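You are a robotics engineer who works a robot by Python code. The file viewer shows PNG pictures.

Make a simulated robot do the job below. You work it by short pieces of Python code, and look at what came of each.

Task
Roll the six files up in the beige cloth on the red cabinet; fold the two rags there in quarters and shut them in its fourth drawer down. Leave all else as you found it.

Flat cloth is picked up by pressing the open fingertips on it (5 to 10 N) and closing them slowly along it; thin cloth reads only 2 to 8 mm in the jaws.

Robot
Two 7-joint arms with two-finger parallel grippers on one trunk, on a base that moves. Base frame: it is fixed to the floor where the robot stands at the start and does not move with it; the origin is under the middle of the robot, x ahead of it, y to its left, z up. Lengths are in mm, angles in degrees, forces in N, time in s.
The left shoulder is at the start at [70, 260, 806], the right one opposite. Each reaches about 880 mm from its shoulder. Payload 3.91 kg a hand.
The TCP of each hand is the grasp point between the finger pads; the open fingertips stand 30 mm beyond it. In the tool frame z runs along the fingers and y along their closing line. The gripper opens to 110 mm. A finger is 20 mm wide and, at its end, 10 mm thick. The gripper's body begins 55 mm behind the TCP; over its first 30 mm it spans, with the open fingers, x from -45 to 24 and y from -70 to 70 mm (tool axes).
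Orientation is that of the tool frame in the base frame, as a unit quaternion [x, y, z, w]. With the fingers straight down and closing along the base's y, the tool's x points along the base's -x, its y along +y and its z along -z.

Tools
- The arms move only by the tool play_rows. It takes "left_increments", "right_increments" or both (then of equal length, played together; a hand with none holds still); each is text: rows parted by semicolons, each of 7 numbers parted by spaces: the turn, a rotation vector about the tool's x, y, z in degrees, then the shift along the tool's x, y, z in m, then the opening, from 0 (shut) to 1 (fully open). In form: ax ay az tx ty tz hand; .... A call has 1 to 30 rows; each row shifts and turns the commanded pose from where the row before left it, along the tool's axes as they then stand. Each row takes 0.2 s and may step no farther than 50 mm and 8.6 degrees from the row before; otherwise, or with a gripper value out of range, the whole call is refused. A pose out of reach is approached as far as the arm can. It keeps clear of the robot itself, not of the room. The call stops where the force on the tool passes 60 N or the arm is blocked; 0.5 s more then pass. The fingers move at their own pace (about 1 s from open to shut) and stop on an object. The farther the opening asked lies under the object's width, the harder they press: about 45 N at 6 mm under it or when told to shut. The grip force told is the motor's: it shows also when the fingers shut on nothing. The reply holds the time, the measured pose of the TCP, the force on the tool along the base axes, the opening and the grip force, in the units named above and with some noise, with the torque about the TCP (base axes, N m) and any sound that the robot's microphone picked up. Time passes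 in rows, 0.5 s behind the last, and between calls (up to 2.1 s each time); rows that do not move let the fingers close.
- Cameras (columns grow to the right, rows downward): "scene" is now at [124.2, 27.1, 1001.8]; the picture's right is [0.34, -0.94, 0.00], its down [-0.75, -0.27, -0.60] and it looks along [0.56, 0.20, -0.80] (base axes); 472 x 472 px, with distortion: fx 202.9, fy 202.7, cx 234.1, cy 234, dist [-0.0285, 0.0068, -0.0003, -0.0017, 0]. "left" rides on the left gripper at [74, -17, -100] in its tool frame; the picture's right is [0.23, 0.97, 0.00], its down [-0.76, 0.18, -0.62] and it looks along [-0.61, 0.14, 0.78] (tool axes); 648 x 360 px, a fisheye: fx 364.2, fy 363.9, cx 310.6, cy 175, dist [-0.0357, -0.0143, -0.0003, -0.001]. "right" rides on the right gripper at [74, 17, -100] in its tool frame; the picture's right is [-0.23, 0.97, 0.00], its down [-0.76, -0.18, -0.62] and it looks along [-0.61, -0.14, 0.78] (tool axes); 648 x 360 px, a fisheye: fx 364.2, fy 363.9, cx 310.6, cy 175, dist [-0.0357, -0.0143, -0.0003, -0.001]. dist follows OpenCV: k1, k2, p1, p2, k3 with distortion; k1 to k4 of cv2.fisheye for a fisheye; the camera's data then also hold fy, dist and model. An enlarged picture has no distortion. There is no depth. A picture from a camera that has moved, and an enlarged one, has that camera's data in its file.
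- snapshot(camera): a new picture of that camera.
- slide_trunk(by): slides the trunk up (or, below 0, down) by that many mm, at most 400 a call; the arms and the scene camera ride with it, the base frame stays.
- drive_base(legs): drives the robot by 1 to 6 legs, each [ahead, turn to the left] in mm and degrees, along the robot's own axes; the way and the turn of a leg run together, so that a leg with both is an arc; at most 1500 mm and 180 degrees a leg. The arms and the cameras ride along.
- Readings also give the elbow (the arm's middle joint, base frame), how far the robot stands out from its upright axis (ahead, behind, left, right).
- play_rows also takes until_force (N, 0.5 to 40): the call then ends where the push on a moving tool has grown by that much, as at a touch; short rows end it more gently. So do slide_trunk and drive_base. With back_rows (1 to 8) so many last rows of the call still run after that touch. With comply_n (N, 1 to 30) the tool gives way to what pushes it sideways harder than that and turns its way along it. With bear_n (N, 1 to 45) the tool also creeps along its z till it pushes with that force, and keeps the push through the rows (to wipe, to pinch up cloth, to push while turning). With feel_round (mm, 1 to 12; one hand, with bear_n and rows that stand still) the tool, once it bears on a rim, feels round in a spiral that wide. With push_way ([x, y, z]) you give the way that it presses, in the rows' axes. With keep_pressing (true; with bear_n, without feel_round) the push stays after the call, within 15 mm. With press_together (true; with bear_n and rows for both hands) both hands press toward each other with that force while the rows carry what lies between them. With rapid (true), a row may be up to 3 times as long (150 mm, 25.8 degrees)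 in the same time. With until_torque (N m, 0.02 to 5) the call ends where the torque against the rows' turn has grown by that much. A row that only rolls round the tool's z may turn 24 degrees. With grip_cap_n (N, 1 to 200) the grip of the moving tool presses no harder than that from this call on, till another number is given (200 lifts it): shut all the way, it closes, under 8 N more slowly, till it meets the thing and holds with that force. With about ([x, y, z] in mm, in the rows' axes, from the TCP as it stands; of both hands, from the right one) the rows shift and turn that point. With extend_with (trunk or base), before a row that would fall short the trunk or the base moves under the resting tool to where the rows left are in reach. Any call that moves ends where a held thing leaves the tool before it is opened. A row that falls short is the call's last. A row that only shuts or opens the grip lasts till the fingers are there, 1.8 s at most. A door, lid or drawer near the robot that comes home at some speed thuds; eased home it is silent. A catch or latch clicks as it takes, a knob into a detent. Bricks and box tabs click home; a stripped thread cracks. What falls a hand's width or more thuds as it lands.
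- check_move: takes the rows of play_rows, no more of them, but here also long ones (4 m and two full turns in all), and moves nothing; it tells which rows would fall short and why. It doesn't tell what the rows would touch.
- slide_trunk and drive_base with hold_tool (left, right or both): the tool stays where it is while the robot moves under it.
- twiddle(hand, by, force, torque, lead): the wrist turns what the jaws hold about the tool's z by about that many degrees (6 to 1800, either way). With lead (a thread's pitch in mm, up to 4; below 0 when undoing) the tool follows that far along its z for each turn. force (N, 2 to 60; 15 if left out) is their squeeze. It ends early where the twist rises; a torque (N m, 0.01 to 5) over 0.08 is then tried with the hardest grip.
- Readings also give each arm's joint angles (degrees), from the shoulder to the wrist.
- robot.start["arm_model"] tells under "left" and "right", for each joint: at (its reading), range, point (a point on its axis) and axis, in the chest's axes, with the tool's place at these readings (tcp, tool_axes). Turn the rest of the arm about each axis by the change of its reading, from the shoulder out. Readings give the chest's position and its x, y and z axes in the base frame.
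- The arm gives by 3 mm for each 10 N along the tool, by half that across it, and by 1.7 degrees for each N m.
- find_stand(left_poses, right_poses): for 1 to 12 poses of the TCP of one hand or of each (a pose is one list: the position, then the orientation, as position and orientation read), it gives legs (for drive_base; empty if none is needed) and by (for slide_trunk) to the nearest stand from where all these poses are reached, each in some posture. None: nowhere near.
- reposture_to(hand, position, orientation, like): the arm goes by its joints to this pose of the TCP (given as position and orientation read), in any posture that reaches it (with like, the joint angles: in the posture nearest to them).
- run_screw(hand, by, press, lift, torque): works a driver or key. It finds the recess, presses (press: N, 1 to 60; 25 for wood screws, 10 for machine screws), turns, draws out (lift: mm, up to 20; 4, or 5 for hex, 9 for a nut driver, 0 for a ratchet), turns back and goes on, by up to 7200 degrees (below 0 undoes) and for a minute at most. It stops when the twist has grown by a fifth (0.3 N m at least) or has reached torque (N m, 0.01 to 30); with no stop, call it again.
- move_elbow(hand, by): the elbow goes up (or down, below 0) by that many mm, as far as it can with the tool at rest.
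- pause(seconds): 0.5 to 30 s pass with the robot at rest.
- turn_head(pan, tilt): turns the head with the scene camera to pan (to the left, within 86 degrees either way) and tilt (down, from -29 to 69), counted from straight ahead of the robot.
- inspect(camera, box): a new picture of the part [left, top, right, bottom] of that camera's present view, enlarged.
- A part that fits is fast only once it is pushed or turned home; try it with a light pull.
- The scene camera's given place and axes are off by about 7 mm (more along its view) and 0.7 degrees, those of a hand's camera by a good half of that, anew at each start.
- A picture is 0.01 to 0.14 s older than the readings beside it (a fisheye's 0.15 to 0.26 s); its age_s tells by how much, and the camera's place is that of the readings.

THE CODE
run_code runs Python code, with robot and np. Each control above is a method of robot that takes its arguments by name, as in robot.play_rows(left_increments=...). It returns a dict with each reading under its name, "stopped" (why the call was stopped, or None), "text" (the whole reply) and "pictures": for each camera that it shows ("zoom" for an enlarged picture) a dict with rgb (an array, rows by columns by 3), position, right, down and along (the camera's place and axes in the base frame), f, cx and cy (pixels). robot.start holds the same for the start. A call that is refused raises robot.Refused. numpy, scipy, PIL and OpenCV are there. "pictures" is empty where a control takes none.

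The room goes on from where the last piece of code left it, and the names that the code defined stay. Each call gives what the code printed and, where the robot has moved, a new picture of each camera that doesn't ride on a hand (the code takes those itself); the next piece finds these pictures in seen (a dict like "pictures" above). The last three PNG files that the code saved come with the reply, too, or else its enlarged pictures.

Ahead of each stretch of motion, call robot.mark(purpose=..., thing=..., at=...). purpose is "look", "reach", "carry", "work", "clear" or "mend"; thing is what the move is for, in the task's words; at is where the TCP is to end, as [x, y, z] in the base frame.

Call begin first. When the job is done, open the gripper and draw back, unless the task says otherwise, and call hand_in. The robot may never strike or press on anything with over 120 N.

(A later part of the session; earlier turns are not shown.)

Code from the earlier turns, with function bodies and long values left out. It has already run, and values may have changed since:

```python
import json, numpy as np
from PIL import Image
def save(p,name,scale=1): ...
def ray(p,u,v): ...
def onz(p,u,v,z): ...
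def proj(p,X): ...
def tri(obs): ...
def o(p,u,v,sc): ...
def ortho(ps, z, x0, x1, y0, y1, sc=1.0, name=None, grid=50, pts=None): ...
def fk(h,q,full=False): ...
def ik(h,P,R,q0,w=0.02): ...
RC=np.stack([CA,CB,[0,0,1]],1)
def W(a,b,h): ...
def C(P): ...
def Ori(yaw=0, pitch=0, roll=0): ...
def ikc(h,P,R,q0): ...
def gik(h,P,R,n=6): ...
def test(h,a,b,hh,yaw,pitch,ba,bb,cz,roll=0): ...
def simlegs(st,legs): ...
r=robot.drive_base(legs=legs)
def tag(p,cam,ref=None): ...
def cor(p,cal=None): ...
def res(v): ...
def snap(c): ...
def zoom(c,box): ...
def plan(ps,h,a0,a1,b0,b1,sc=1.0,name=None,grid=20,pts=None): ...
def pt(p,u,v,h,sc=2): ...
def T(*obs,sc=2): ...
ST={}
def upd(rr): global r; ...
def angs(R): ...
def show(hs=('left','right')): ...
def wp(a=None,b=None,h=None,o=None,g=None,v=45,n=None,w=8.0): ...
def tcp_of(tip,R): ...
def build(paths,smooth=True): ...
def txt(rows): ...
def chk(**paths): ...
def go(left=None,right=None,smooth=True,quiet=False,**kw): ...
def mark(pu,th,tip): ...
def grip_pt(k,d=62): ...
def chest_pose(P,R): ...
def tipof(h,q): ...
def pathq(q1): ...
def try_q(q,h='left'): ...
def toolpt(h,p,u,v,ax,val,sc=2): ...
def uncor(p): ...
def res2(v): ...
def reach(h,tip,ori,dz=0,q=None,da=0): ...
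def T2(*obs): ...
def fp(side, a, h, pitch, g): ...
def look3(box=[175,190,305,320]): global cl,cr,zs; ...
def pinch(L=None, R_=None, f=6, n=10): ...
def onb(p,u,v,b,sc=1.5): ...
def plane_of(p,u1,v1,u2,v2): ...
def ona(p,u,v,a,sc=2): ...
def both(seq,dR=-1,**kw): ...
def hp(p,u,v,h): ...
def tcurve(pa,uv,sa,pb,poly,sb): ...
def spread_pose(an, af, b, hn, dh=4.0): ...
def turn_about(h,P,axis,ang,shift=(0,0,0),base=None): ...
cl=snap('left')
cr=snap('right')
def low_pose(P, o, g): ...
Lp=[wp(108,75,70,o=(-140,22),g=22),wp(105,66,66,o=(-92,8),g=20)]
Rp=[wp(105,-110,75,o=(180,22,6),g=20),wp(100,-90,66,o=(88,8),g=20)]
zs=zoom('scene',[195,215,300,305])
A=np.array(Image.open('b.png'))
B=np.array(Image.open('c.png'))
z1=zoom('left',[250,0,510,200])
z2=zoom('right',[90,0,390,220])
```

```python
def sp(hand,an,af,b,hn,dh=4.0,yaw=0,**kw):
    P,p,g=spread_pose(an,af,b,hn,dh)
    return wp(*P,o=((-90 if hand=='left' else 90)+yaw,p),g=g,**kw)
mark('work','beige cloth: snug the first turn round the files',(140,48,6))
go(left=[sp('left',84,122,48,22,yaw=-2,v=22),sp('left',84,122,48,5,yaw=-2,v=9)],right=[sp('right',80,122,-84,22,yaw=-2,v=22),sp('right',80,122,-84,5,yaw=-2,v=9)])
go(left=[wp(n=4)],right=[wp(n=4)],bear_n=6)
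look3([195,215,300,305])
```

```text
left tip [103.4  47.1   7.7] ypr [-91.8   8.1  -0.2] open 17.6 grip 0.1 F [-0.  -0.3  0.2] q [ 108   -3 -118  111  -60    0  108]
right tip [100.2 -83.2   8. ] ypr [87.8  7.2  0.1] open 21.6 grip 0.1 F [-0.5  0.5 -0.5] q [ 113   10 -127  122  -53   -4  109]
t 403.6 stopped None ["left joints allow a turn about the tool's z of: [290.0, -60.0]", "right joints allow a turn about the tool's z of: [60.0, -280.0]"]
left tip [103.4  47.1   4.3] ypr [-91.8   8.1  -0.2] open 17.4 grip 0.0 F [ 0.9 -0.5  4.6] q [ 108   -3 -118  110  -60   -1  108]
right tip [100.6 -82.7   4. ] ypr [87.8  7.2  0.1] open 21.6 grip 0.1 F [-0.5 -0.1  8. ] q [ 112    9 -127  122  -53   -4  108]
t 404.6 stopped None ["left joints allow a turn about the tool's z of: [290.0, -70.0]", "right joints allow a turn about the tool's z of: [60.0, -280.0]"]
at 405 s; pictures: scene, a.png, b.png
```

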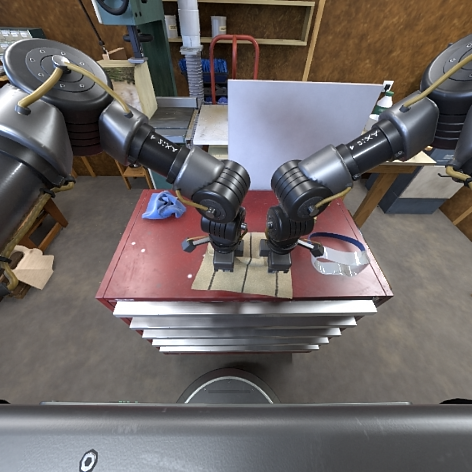

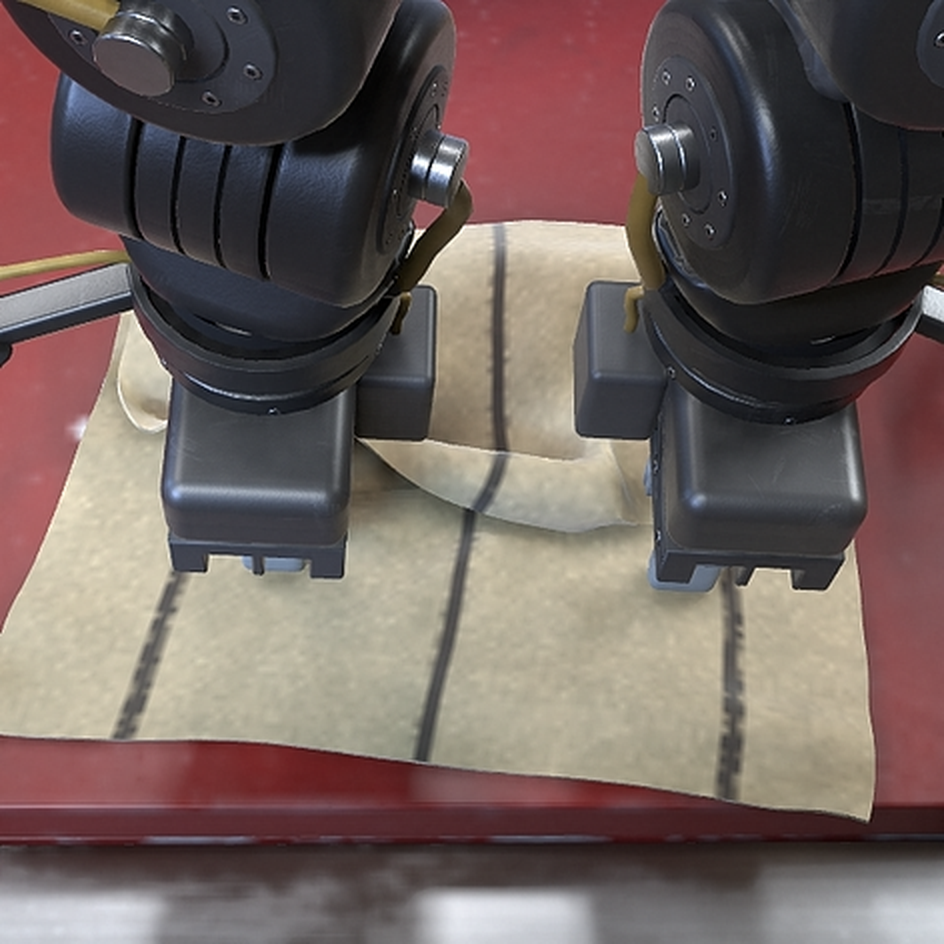

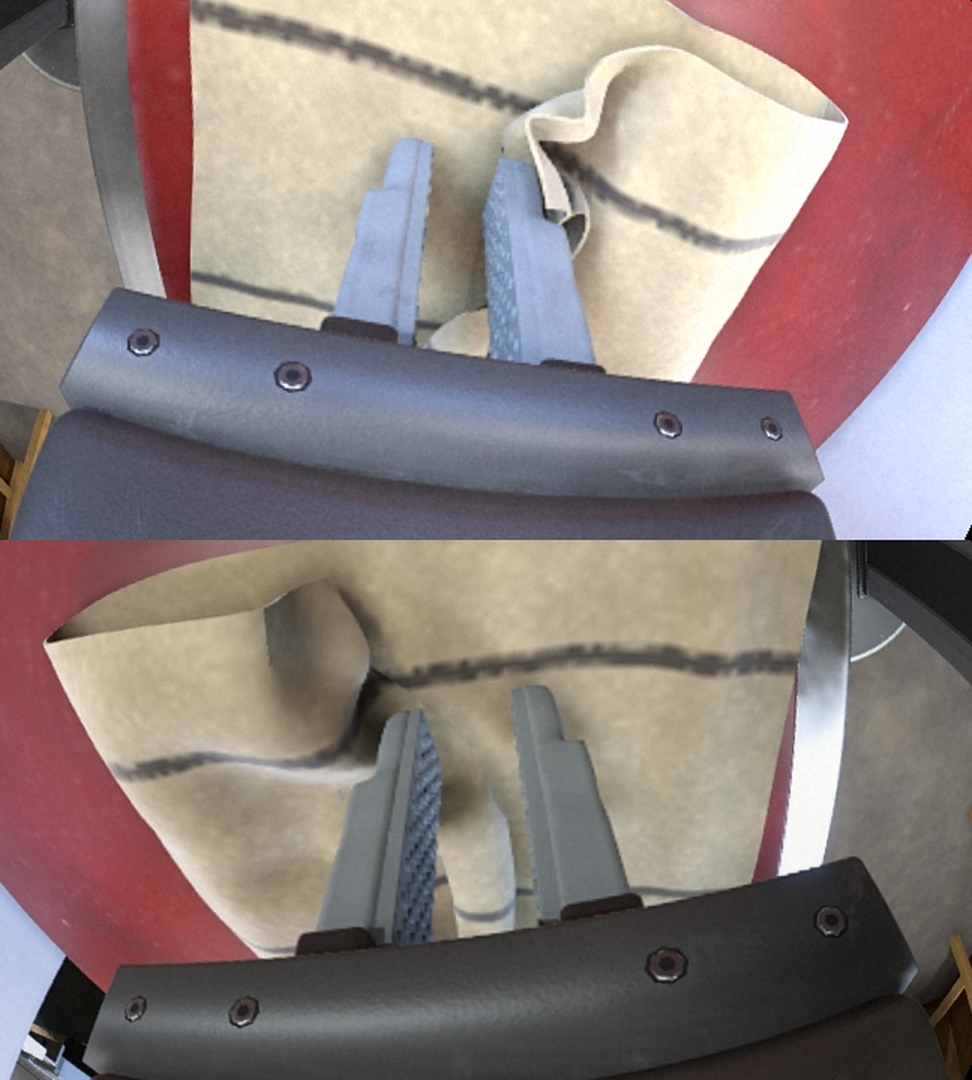

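```python
go(left=[sp('left',84.5,172,47.5,1.0,dh=5,yaw=-2,n=10),wp(n=1)],right=[sp('right',80,168,-83,1.0,dh=5,yaw=-2,n=10),wp(n=1)],bear_n=6)
look3([195,205,300,305])
```

```text
left tip [127.8  47.9   4.6] ypr [-92.4   3.7   0. ] open 66.8 grip 0.0 F [-1.5  0.1  3.9] q [ 107   -2 -118  102  -59    7   99]
right tip [122.7 -82.5   4.1] ypr [88.3  3.4 -0.2] open 67.6 grip 0.0 F [-2.2  0.5  6.7] q [ 111   10 -127  114  -52    4  101]
t 407.0 stopped None ["left joints allow a turn about the tool's z of: [280.0, -80.0]", "right joints allow a turn about the tool's z of: [70.0, -270.0]"]
at 407 s; pictures: scene, a.png, b.png
```

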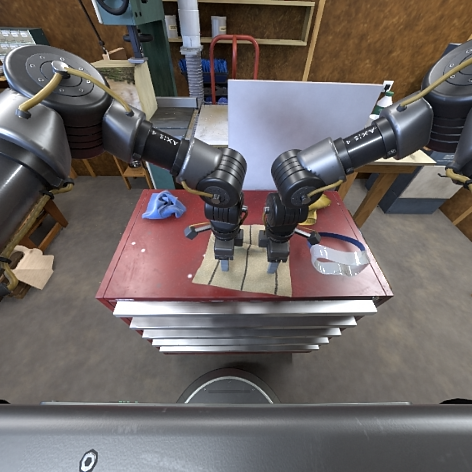

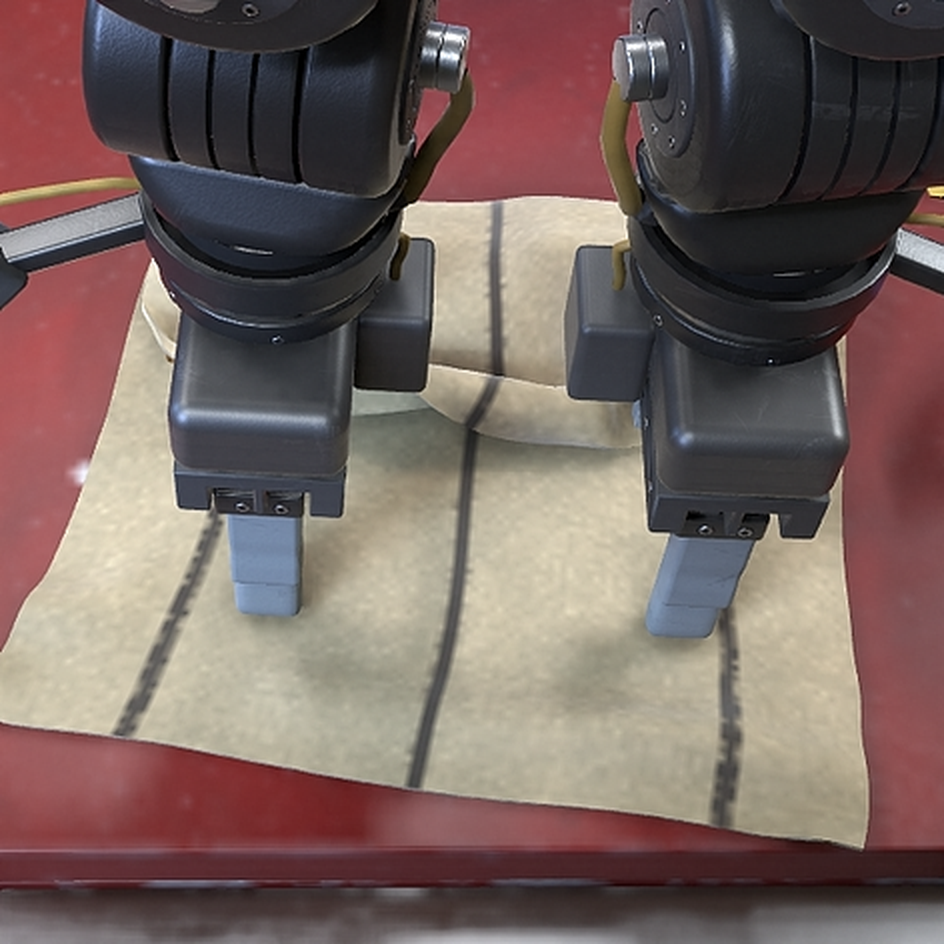

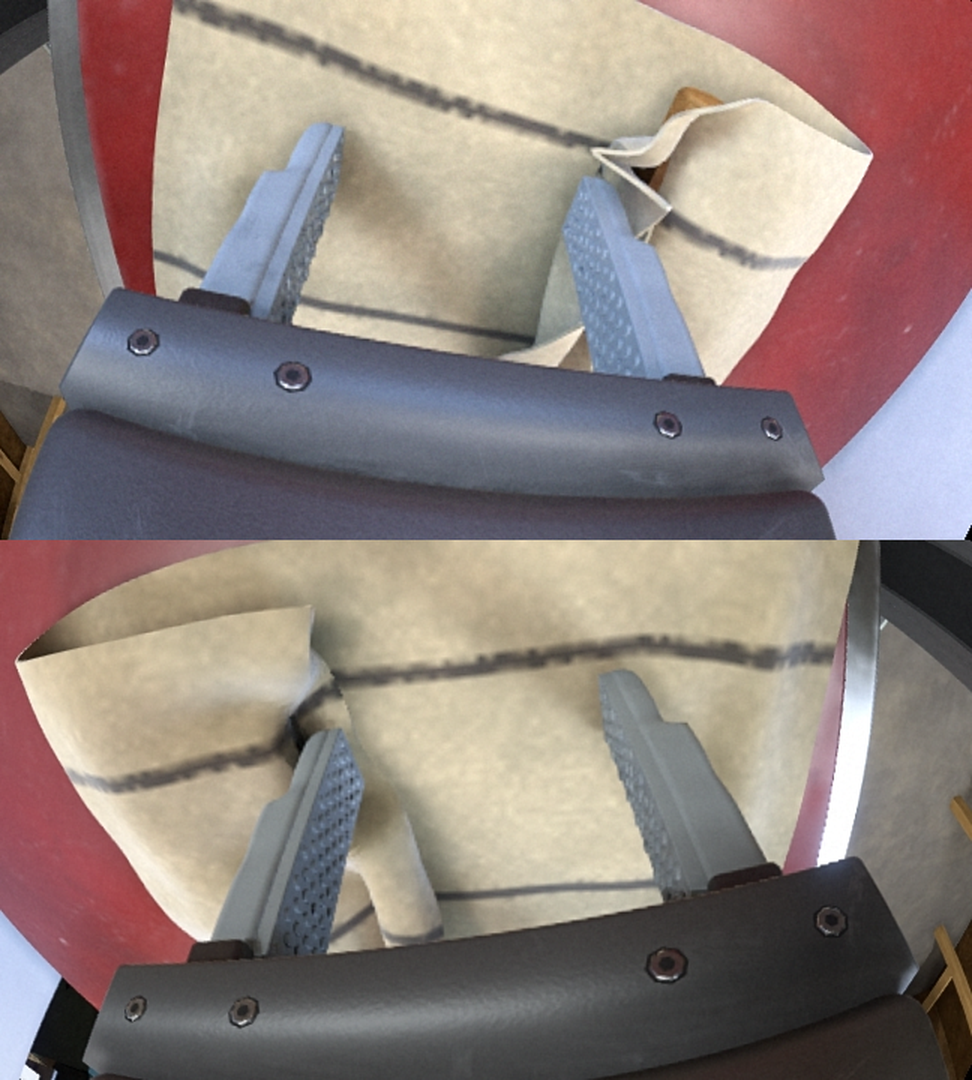

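```python
plan(cl,12,60,300,-60,150,3.6,'b.png');plan(cr,12,60,300,-180,30,3.6,'c.png')
A=np.array(Image.open('b.png'));B=np.array(Image.open('c.png'));Image.fromarray(np.hstack([A,B])).save('b.png')
z1=zoom('left',[350,20,600,250]);z2=zoom('right',[0,20,280,260])
Image.fromarray(np.hstack([z1['rgb'],z2['rgb']])).save('c.png')
```

```text
at 407 s; pictures: b.png, c.png
```

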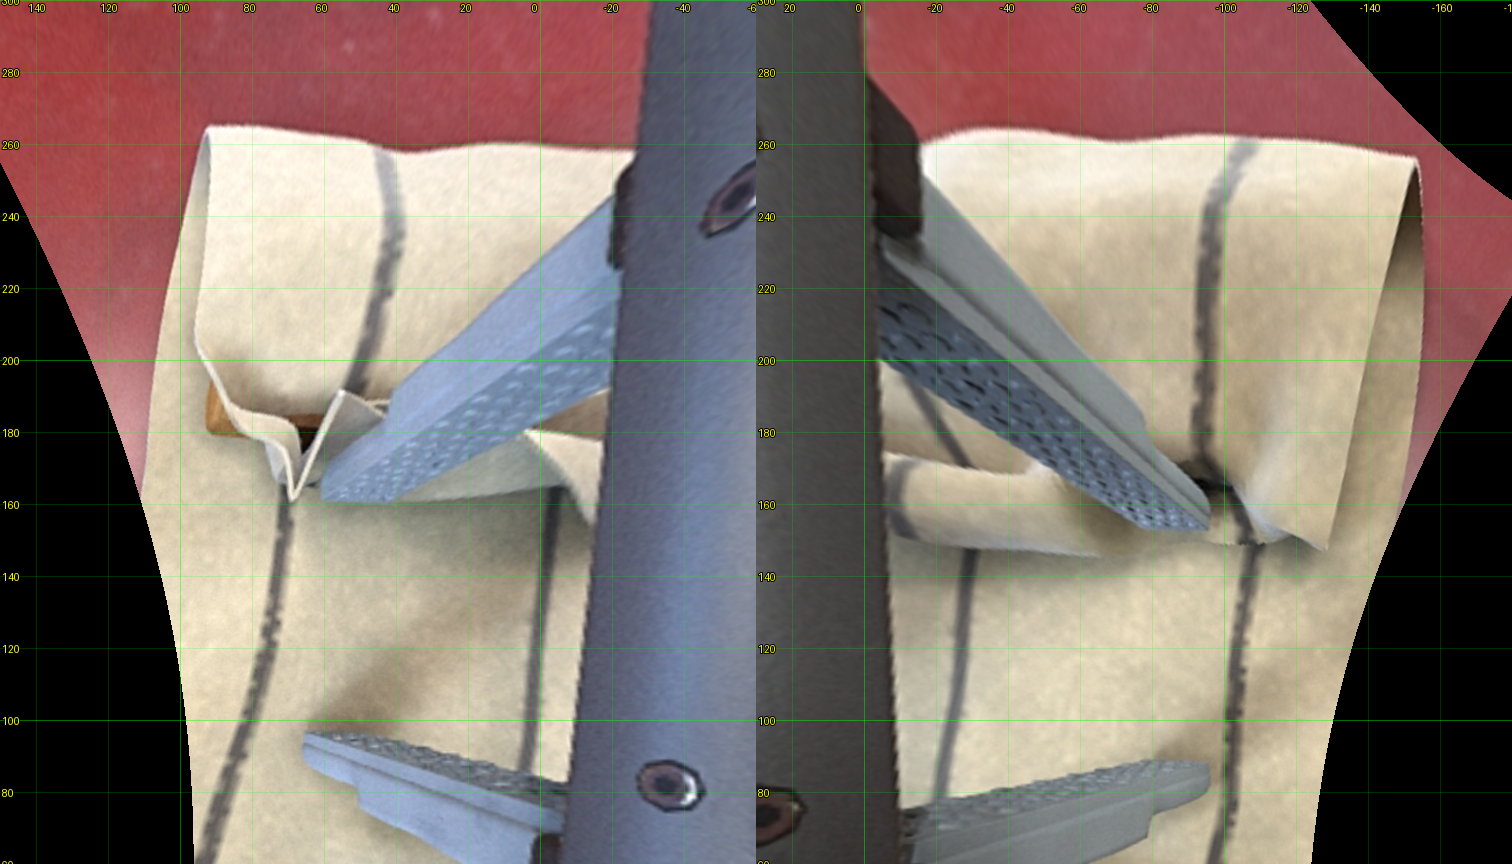

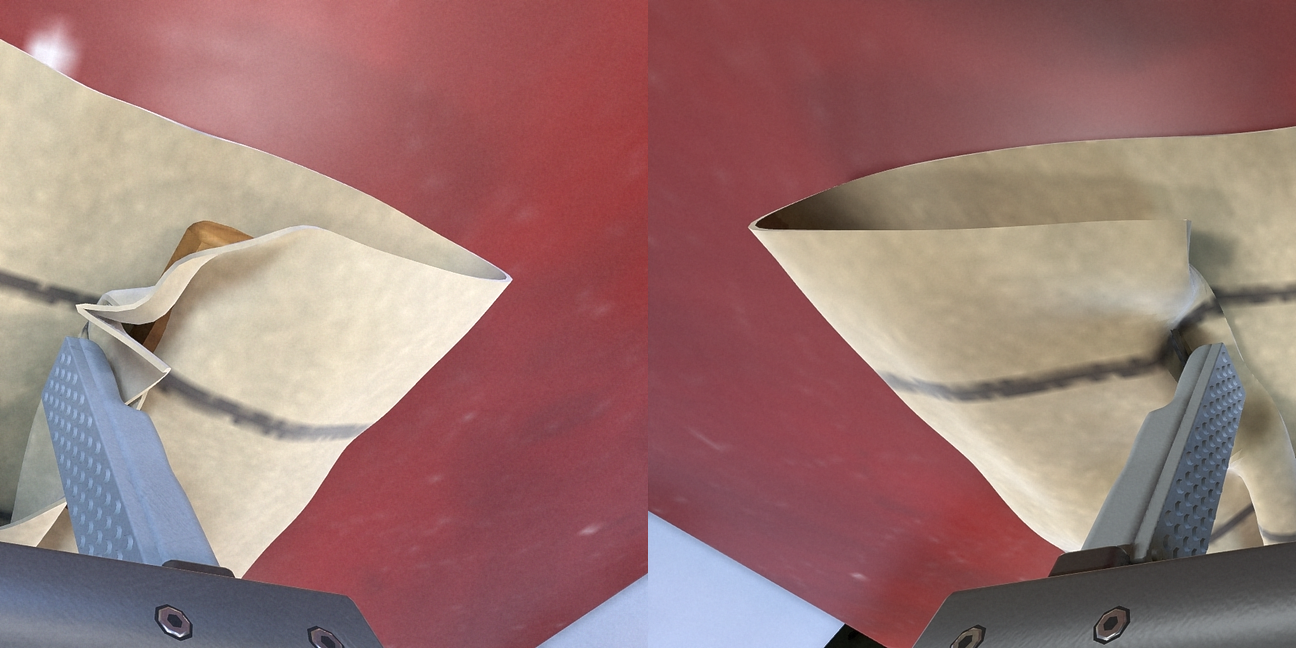

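```python
plan(zs,1,-10,300,-180,170,2.8,'a.png')
print(r['left_wrist_force'],r['right_wrist_force'])
```

```text
[-1.5, -0.1, 3.9] [-2.2, 0.3, 6.7]
at 407 s; pictures: a.png
```

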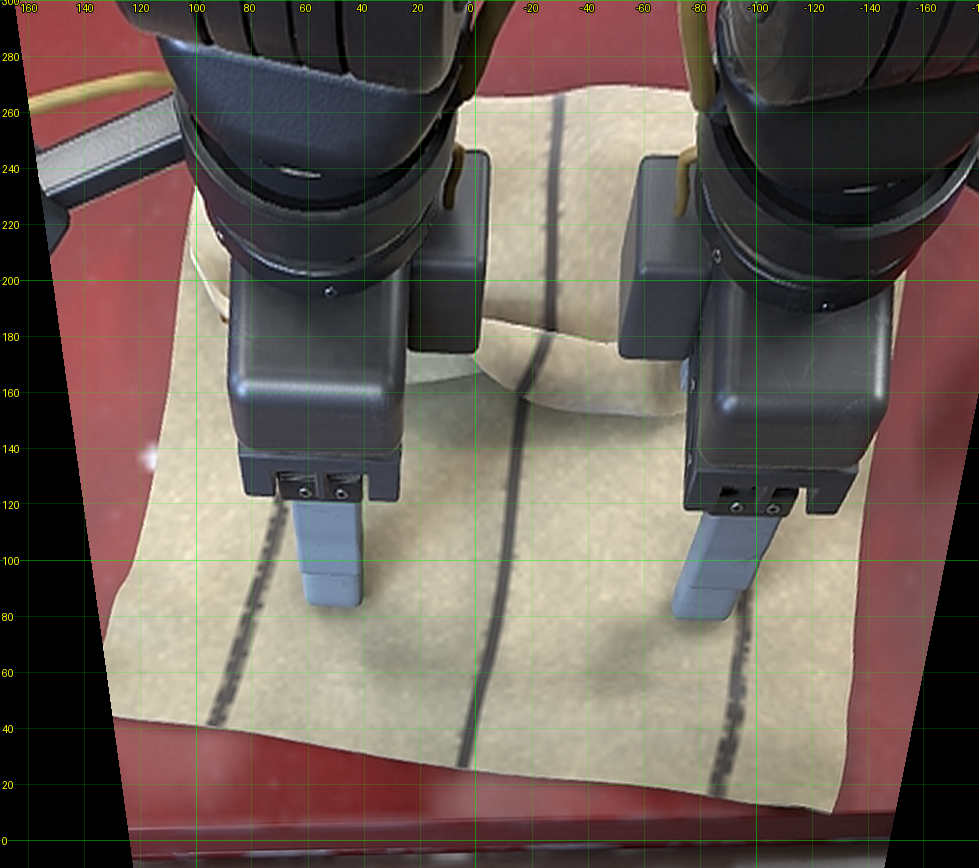

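```python
go(left=[wp(n=3),sp('left',84.5,198,47.5,-0.5,dh=7,yaw=-2,n=8),wp(n=1)],right=[wp(n=3),sp('right',80,194,-83,-0.5,dh=7,yaw=-2,n=8),wp(n=1)],bear_n=12)
look3([195,205,300,305])
def both(h=14,a0=60,a1=320,name='c.png',sc=3.2):
    plan(cl,h,a0,a1,-50,150,sc,'t1.png');plan(cr,h,a0,a1,-190,10,sc,'t2.png')
    Image.fromarray(np.hstack([np.array(Image.open('t1.png')),np.array(Image.open('t2.png'))])).save(name)
    import os;os.remove('t1.png');os.remove('t2.png')
both()
```

```text
left tip [139.4  47.1   4.3] ypr [-91.8   3.   -0.1] open 93.0 grip 0.0 F [-2.4  1.  11.2] q [ 106   -2 -119   98  -59    9   97]
right tip [135.9 -82.8   4.3] ypr [87.7  3.   0.2] open 93.6 grip 0.1 F [-0.6 -1.2 12.1] q [ 111   10 -127  111  -52    5   99]
t 410.4 stopped None ["left joints allow a turn about the tool's z of: [280.0, -80.0]", "right joints allow a turn about the tool's z of: [70.0, -270.0]"]
at 410 s; pictures: scene, a.png, b.png, c.png
```

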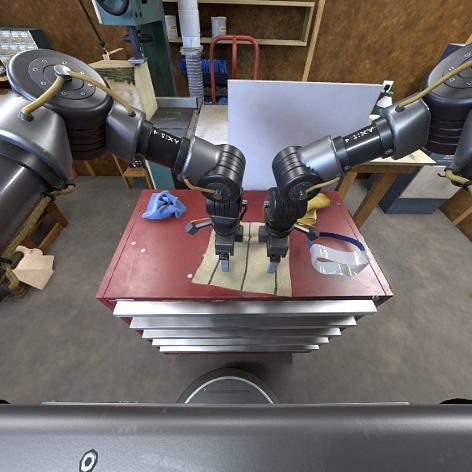

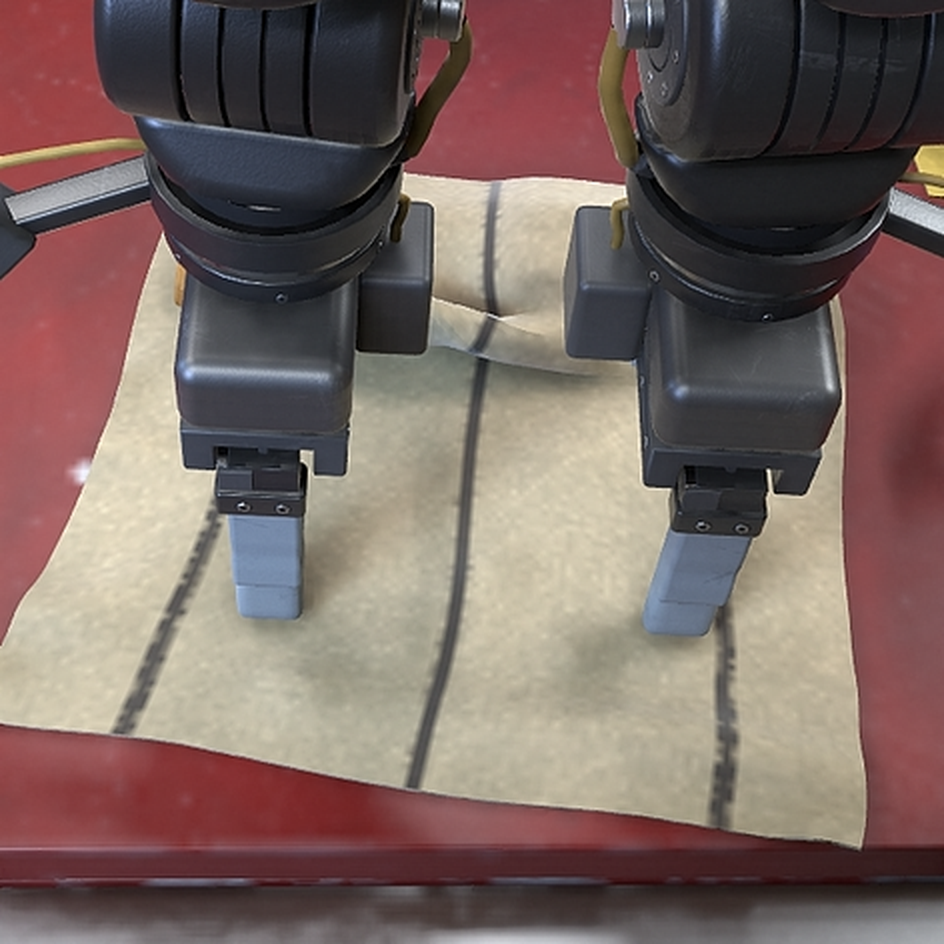

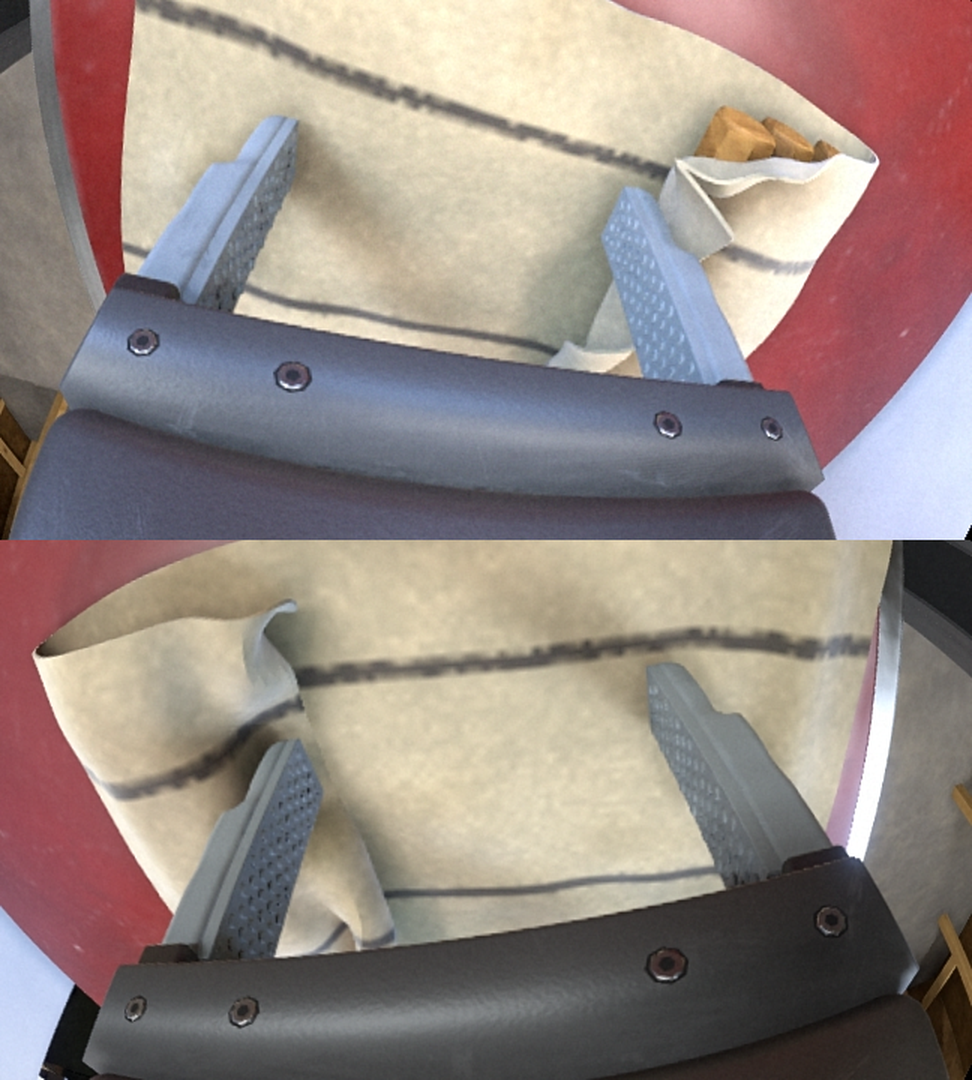

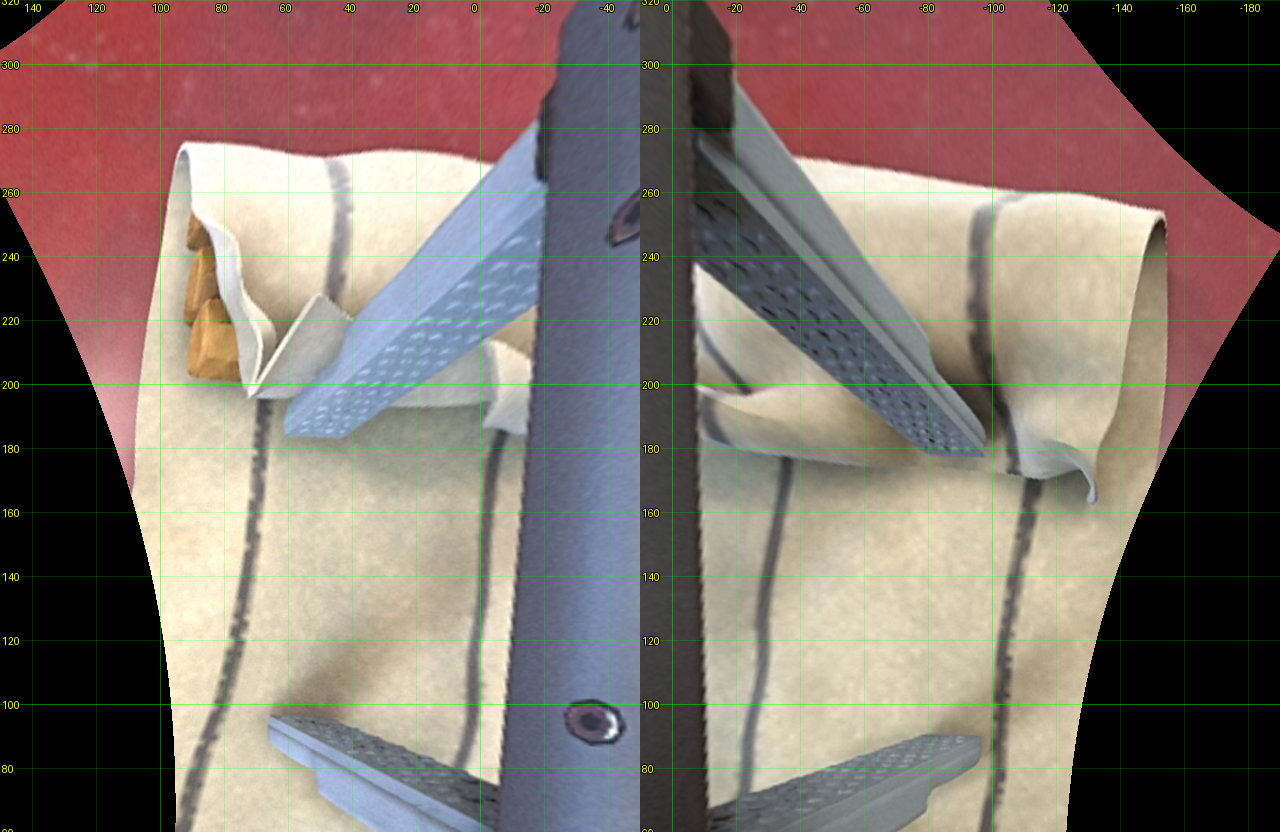

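```python
mark('reach','beige cloth: straddle the roll',(229,45,5))
YL,YR=-95,85
Lp=[wp(133,47,12,v=10),wp(140,46,48,o=(YL,0),v=25),wp(222,45,50,o=(YL,-4),g=102,v=30),wp(229,45,26,v=15)]
Rp=[wp(130,-83,12,v=10),wp(136,-82,48,o=(YR,0),v=25),wp(213,-80,50,o=(YR,-4),g=102,v=30),wp(219,-80,26,v=15)]
chk(left=Lp,right=Rp)
go(left=Lp,right=Rp)
look3([190,180,300,290]);both()
```

```text
{'left': 9, 'right': 9}
every row is in reach
left tip [231.8  44.7  22. ] ypr [-95.2  -2.9   0.1] open 102.0 grip 0.1 F [-0.1 -0.2  0.3] q [ 105   -8 -126   68  -60   30   72]
right tip [221.2 -80.2  22.4] ypr [85.2 -2.7  0. ] open 102.4 grip 0.0 F [-0.5  0.5 -0.4] q [ 108    7 -127   85  -57   24   83]
t 412.8 stopped None ["left joints allow a turn about the tool's z of: [260.0, -110.0]", "right joints allow a turn about the tool's z of: [100.0, -260.0]"]
at 413 s; pictures: scene, a.png, b.png, c.png
```

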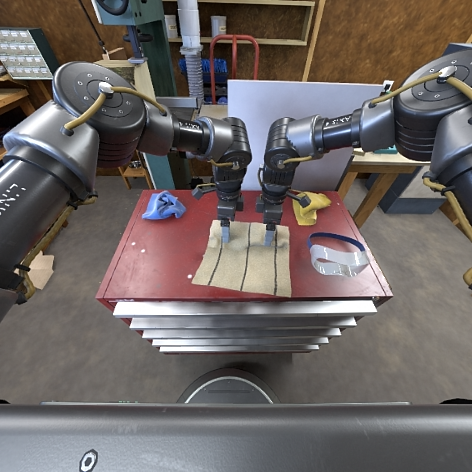

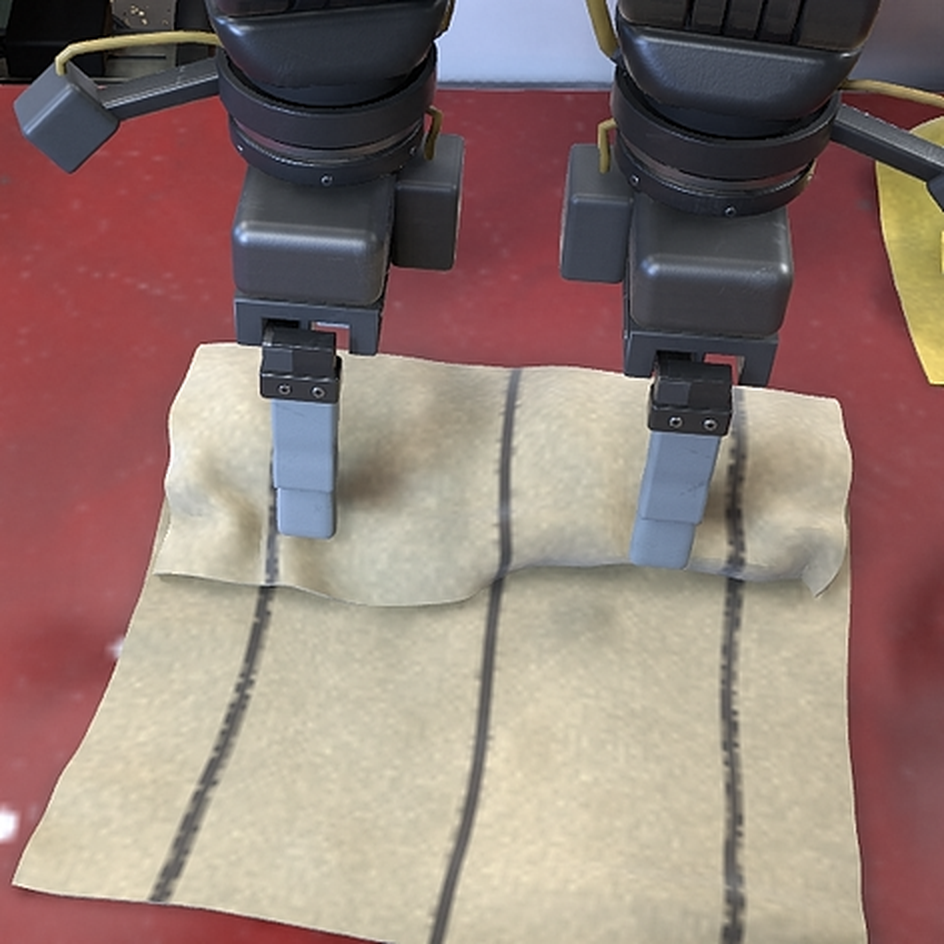

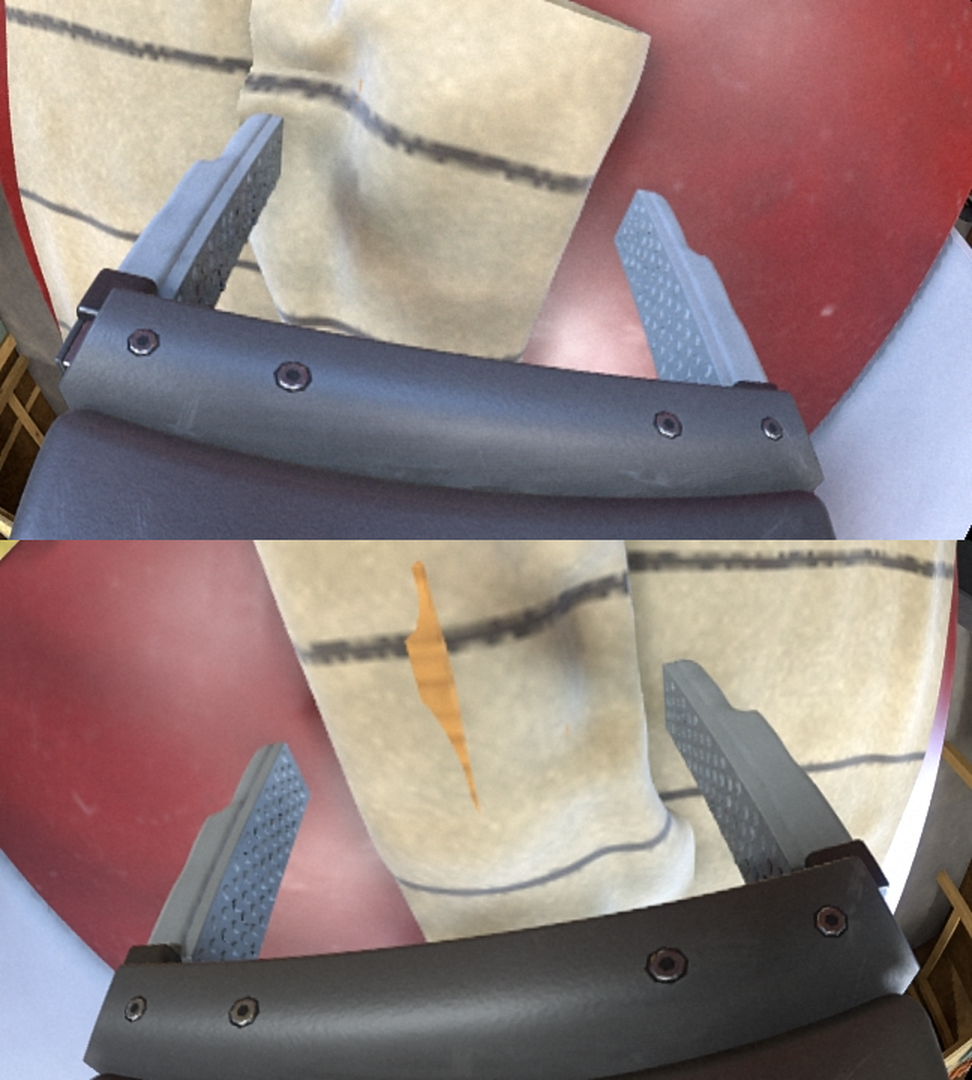

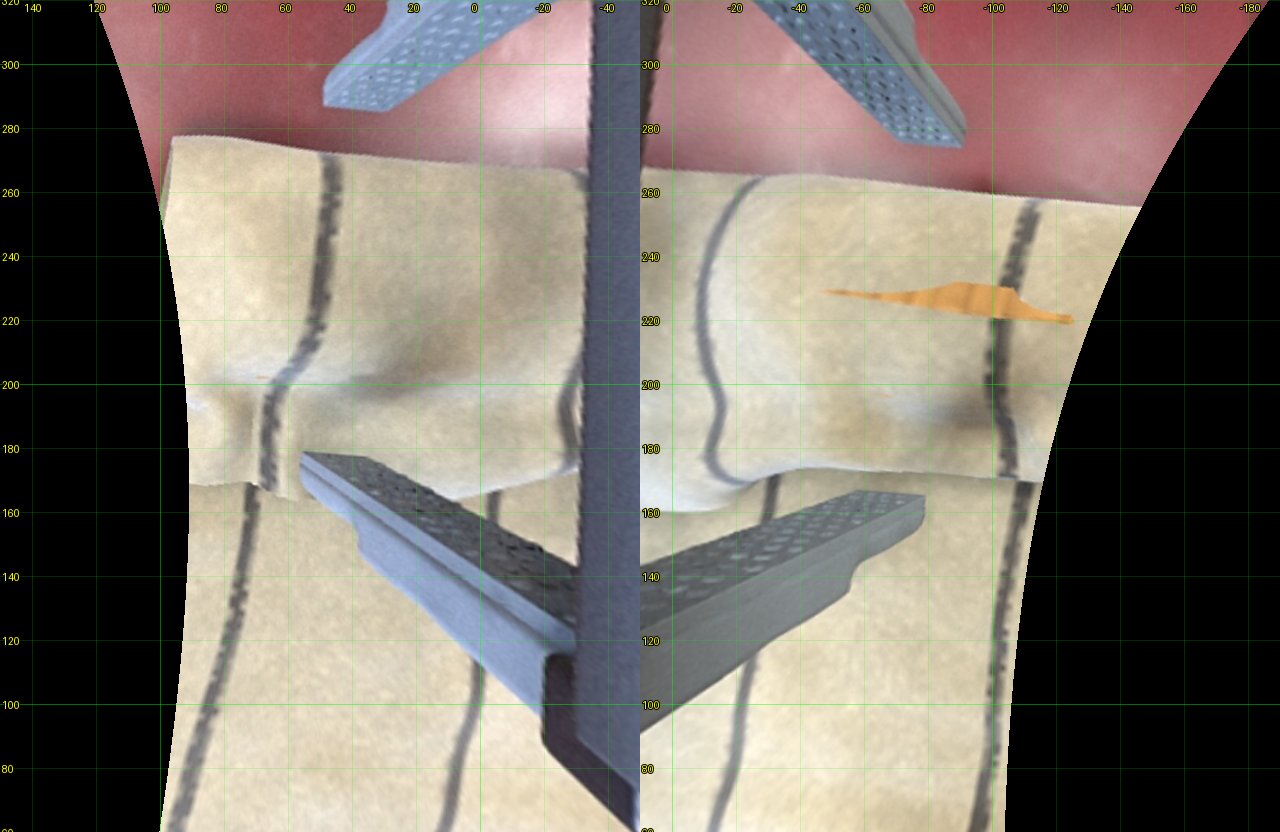

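```python
mark('work','beige cloth: roll the files up',(231,45,5))
go(left=[wp(231,45,6.5,o=(YL,-3),g=92,v=8),wp(231,45,4.5,g=40,n=8),wp(n=2)],right=[wp(223,-80,6.5,o=(YR,-3),g=92,v=8),wp(223,-80,4.5,g=40,n=8),wp(n=2)],grip_cap_n=11)
look3([190,180,300,290]);both()
```

```text
left tip [231.2  45.1   5.3] ypr [-94.9  -2.8   0. ] open 66.4 grip 9.2 F [-0.4 -0.5  0. ] q [ 103   -8 -126   67  -60   29   73]
right tip [222.6 -80.3   6.6] ypr [84.9 -3.2 -0.3] open 64.0 grip 7.3 F [-0.5  0.3  2.7] q [ 106    6 -128   83  -57   24   82]
t 418.9 stopped None ["left joints allow a turn about the tool's z of: [260.0, -110.0]", "right joints allow a turn about the tool's z of: [100.0, -260.0]"]
at 419 s; pictures: scene, a.png, b.png, c.png
```

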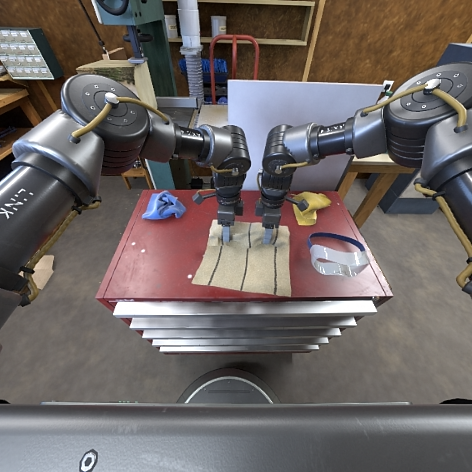

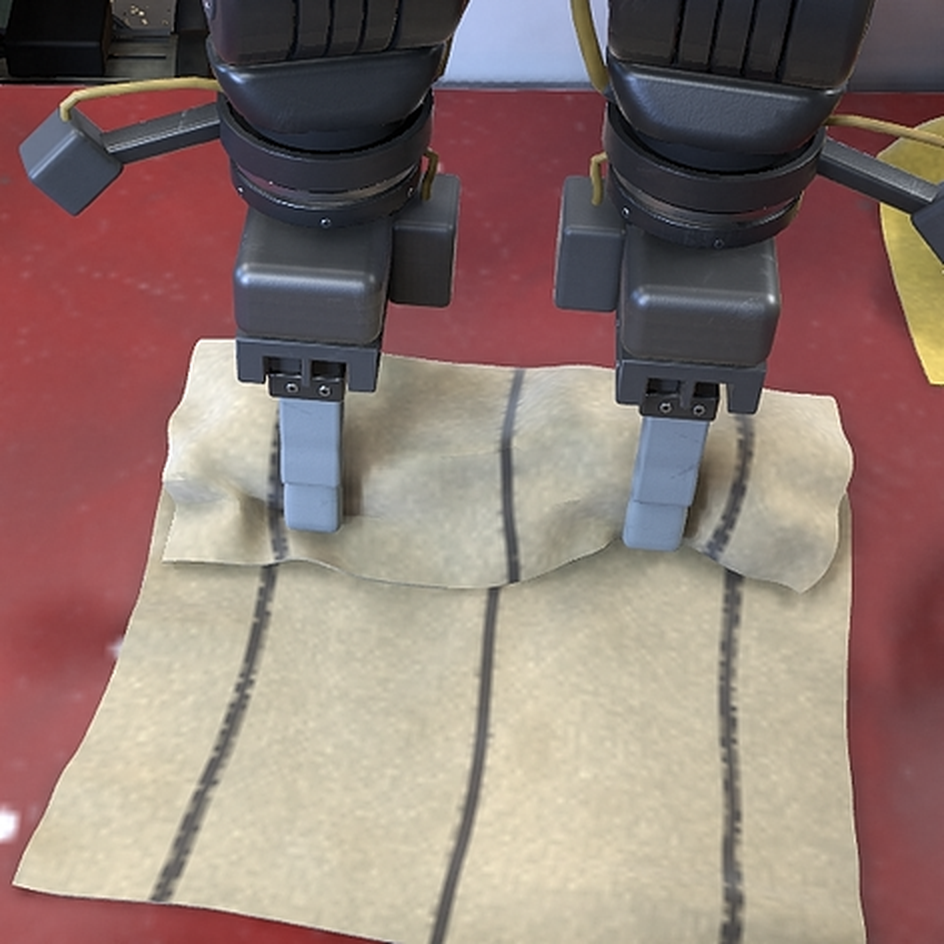

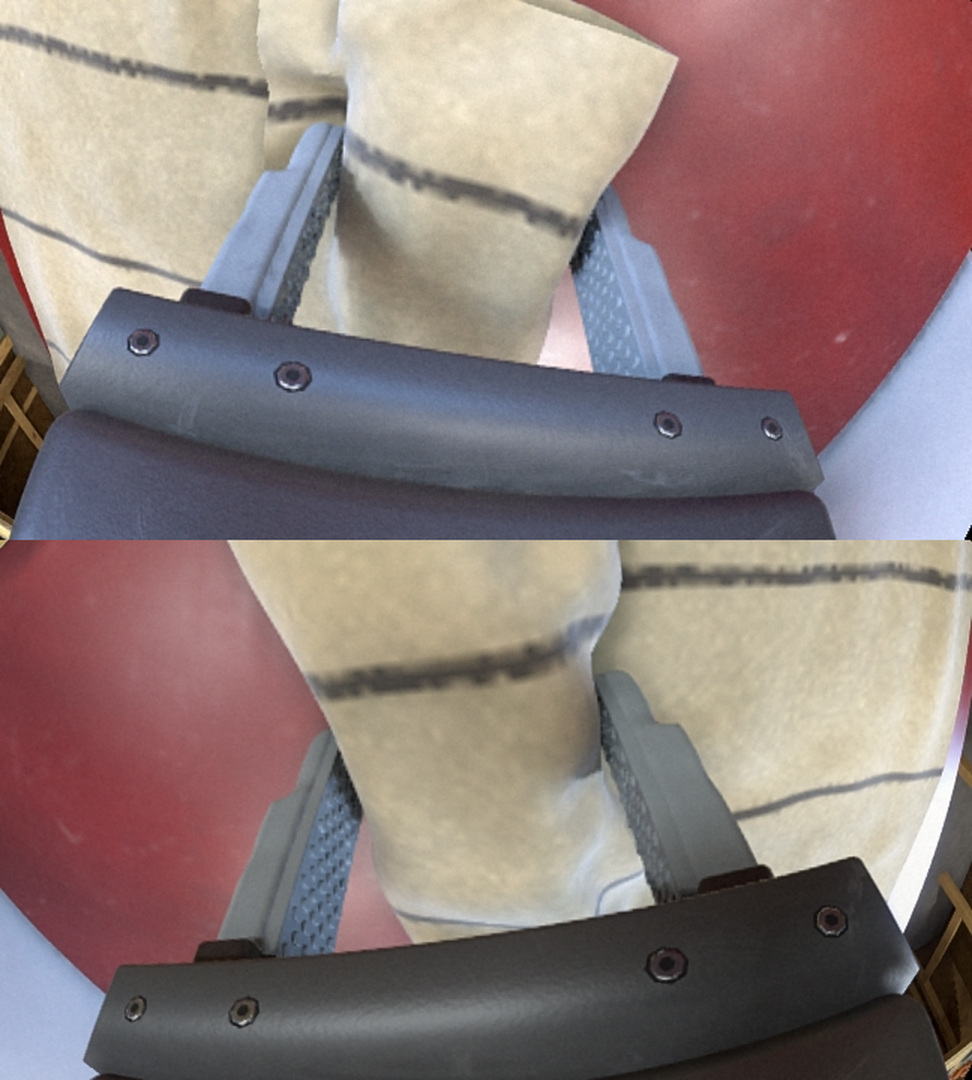

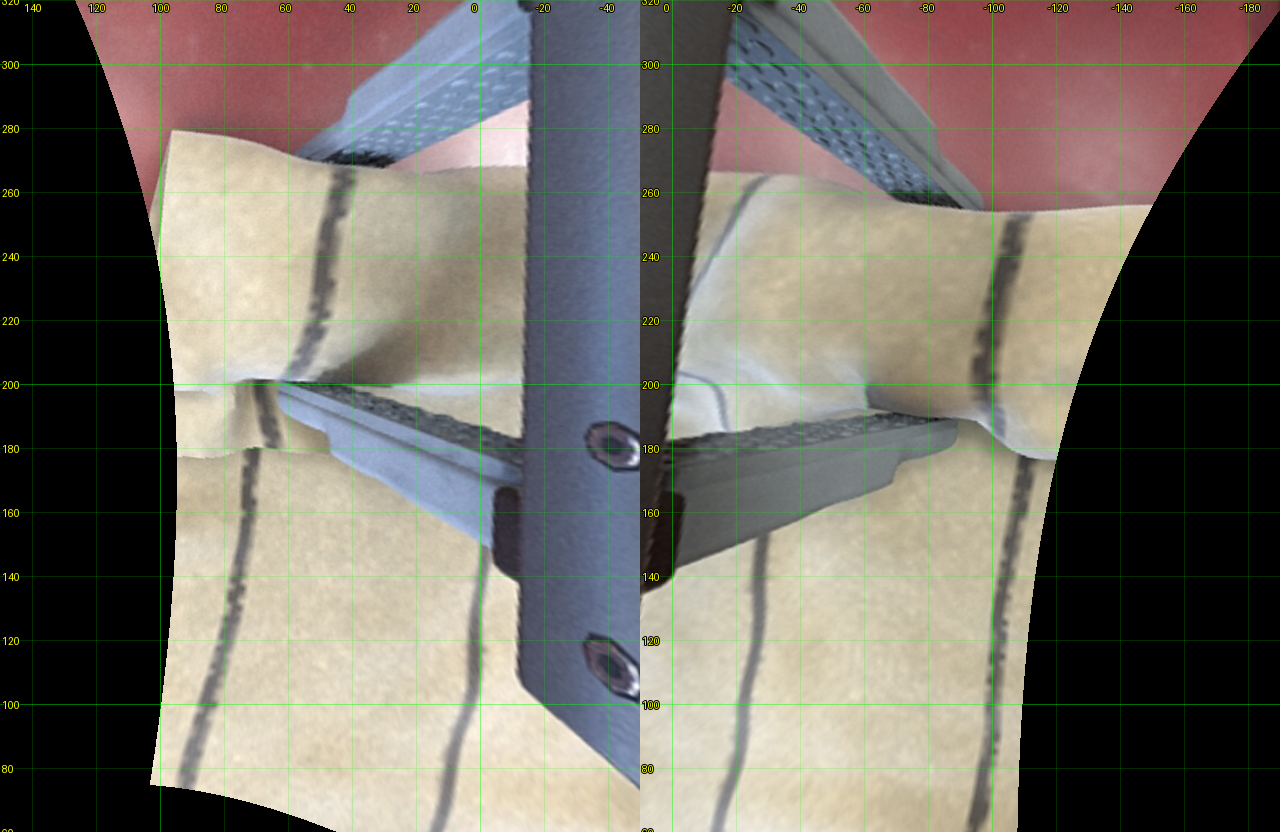

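```python
AX=np.array([np.sin(np.radians(5)),np.cos(np.radians(5)),0])
def near_tip(h,g=None,tip=None,R=None):
    tip=ST[h]['tip'] if tip is None else tip;R=ST[h]['R'] if R is None else R
    g=r[h+'_opening'] if g is None else g
    y=(RC.T@R)[:,1];y=y if y[0]<0 else -y
    return tip+y*(g/2+9)
def tipway(h,angs,hp=4.0,da=0.0,g=None):
    P=near_tip(h);base=(ST[h]['tip'].copy(),ST[h]['R'].copy());out=[]
    for an in angs:
        k=min(1,abs(an)/20);t,R=turn_about(h,P,AX,-an,(da*an/angs[-1],0,(hp-P[2])*k),base)
        out.append(wp(*t,o=R,g=g,v=20,w=6))
    return out
print(near_tip('left'),near_tip('right'))
Lp=tipway('left',[12,24,36,48]);Rp=tipway('right',[12,24,36,48])
print([np.round(w_['p']) for w_ in Lp])
go(left=Lp,right=Rp,smooth=False)
look3([190,180,300,290])
```

```text
[189.2  48.6   7.4] [181.8 -76.7   8.9]
[array([231.,  45.,  12.]), array([228.,  45.,  19.]), array([224.,  46.,  27.]), array([219.,  46.,  34.])]
left tip [225.   45.   26.1] ypr [-96.   31.4  -3.7] open 52.4 grip 0.0 F [ 0.1 -0.2  0.5] q [ 109   -3 -124  104  -57  -21  100]
right tip [217.  -80.1  23. ] ypr [83.6 31.5 -3.7] open 49.2 grip 0.0 F [-0.4  0.6 -0.2] q [ 109    6 -126  113  -63  -25  110]
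t 420.8 stopped stopped in row 6 (left hand): the held thing left the tool; the commanded pose is now the measured one ["left joints allow a turn about the tool's z of: [280.0, -80.0]", "right joints allow a turn about the tool's z of: [60.0, -290.0]", 'stopped in row 6 (left hand): the held thing left the tool; the commanded pose is now the measured one']
at 421 s; pictures: scene, a.png, b.png
```

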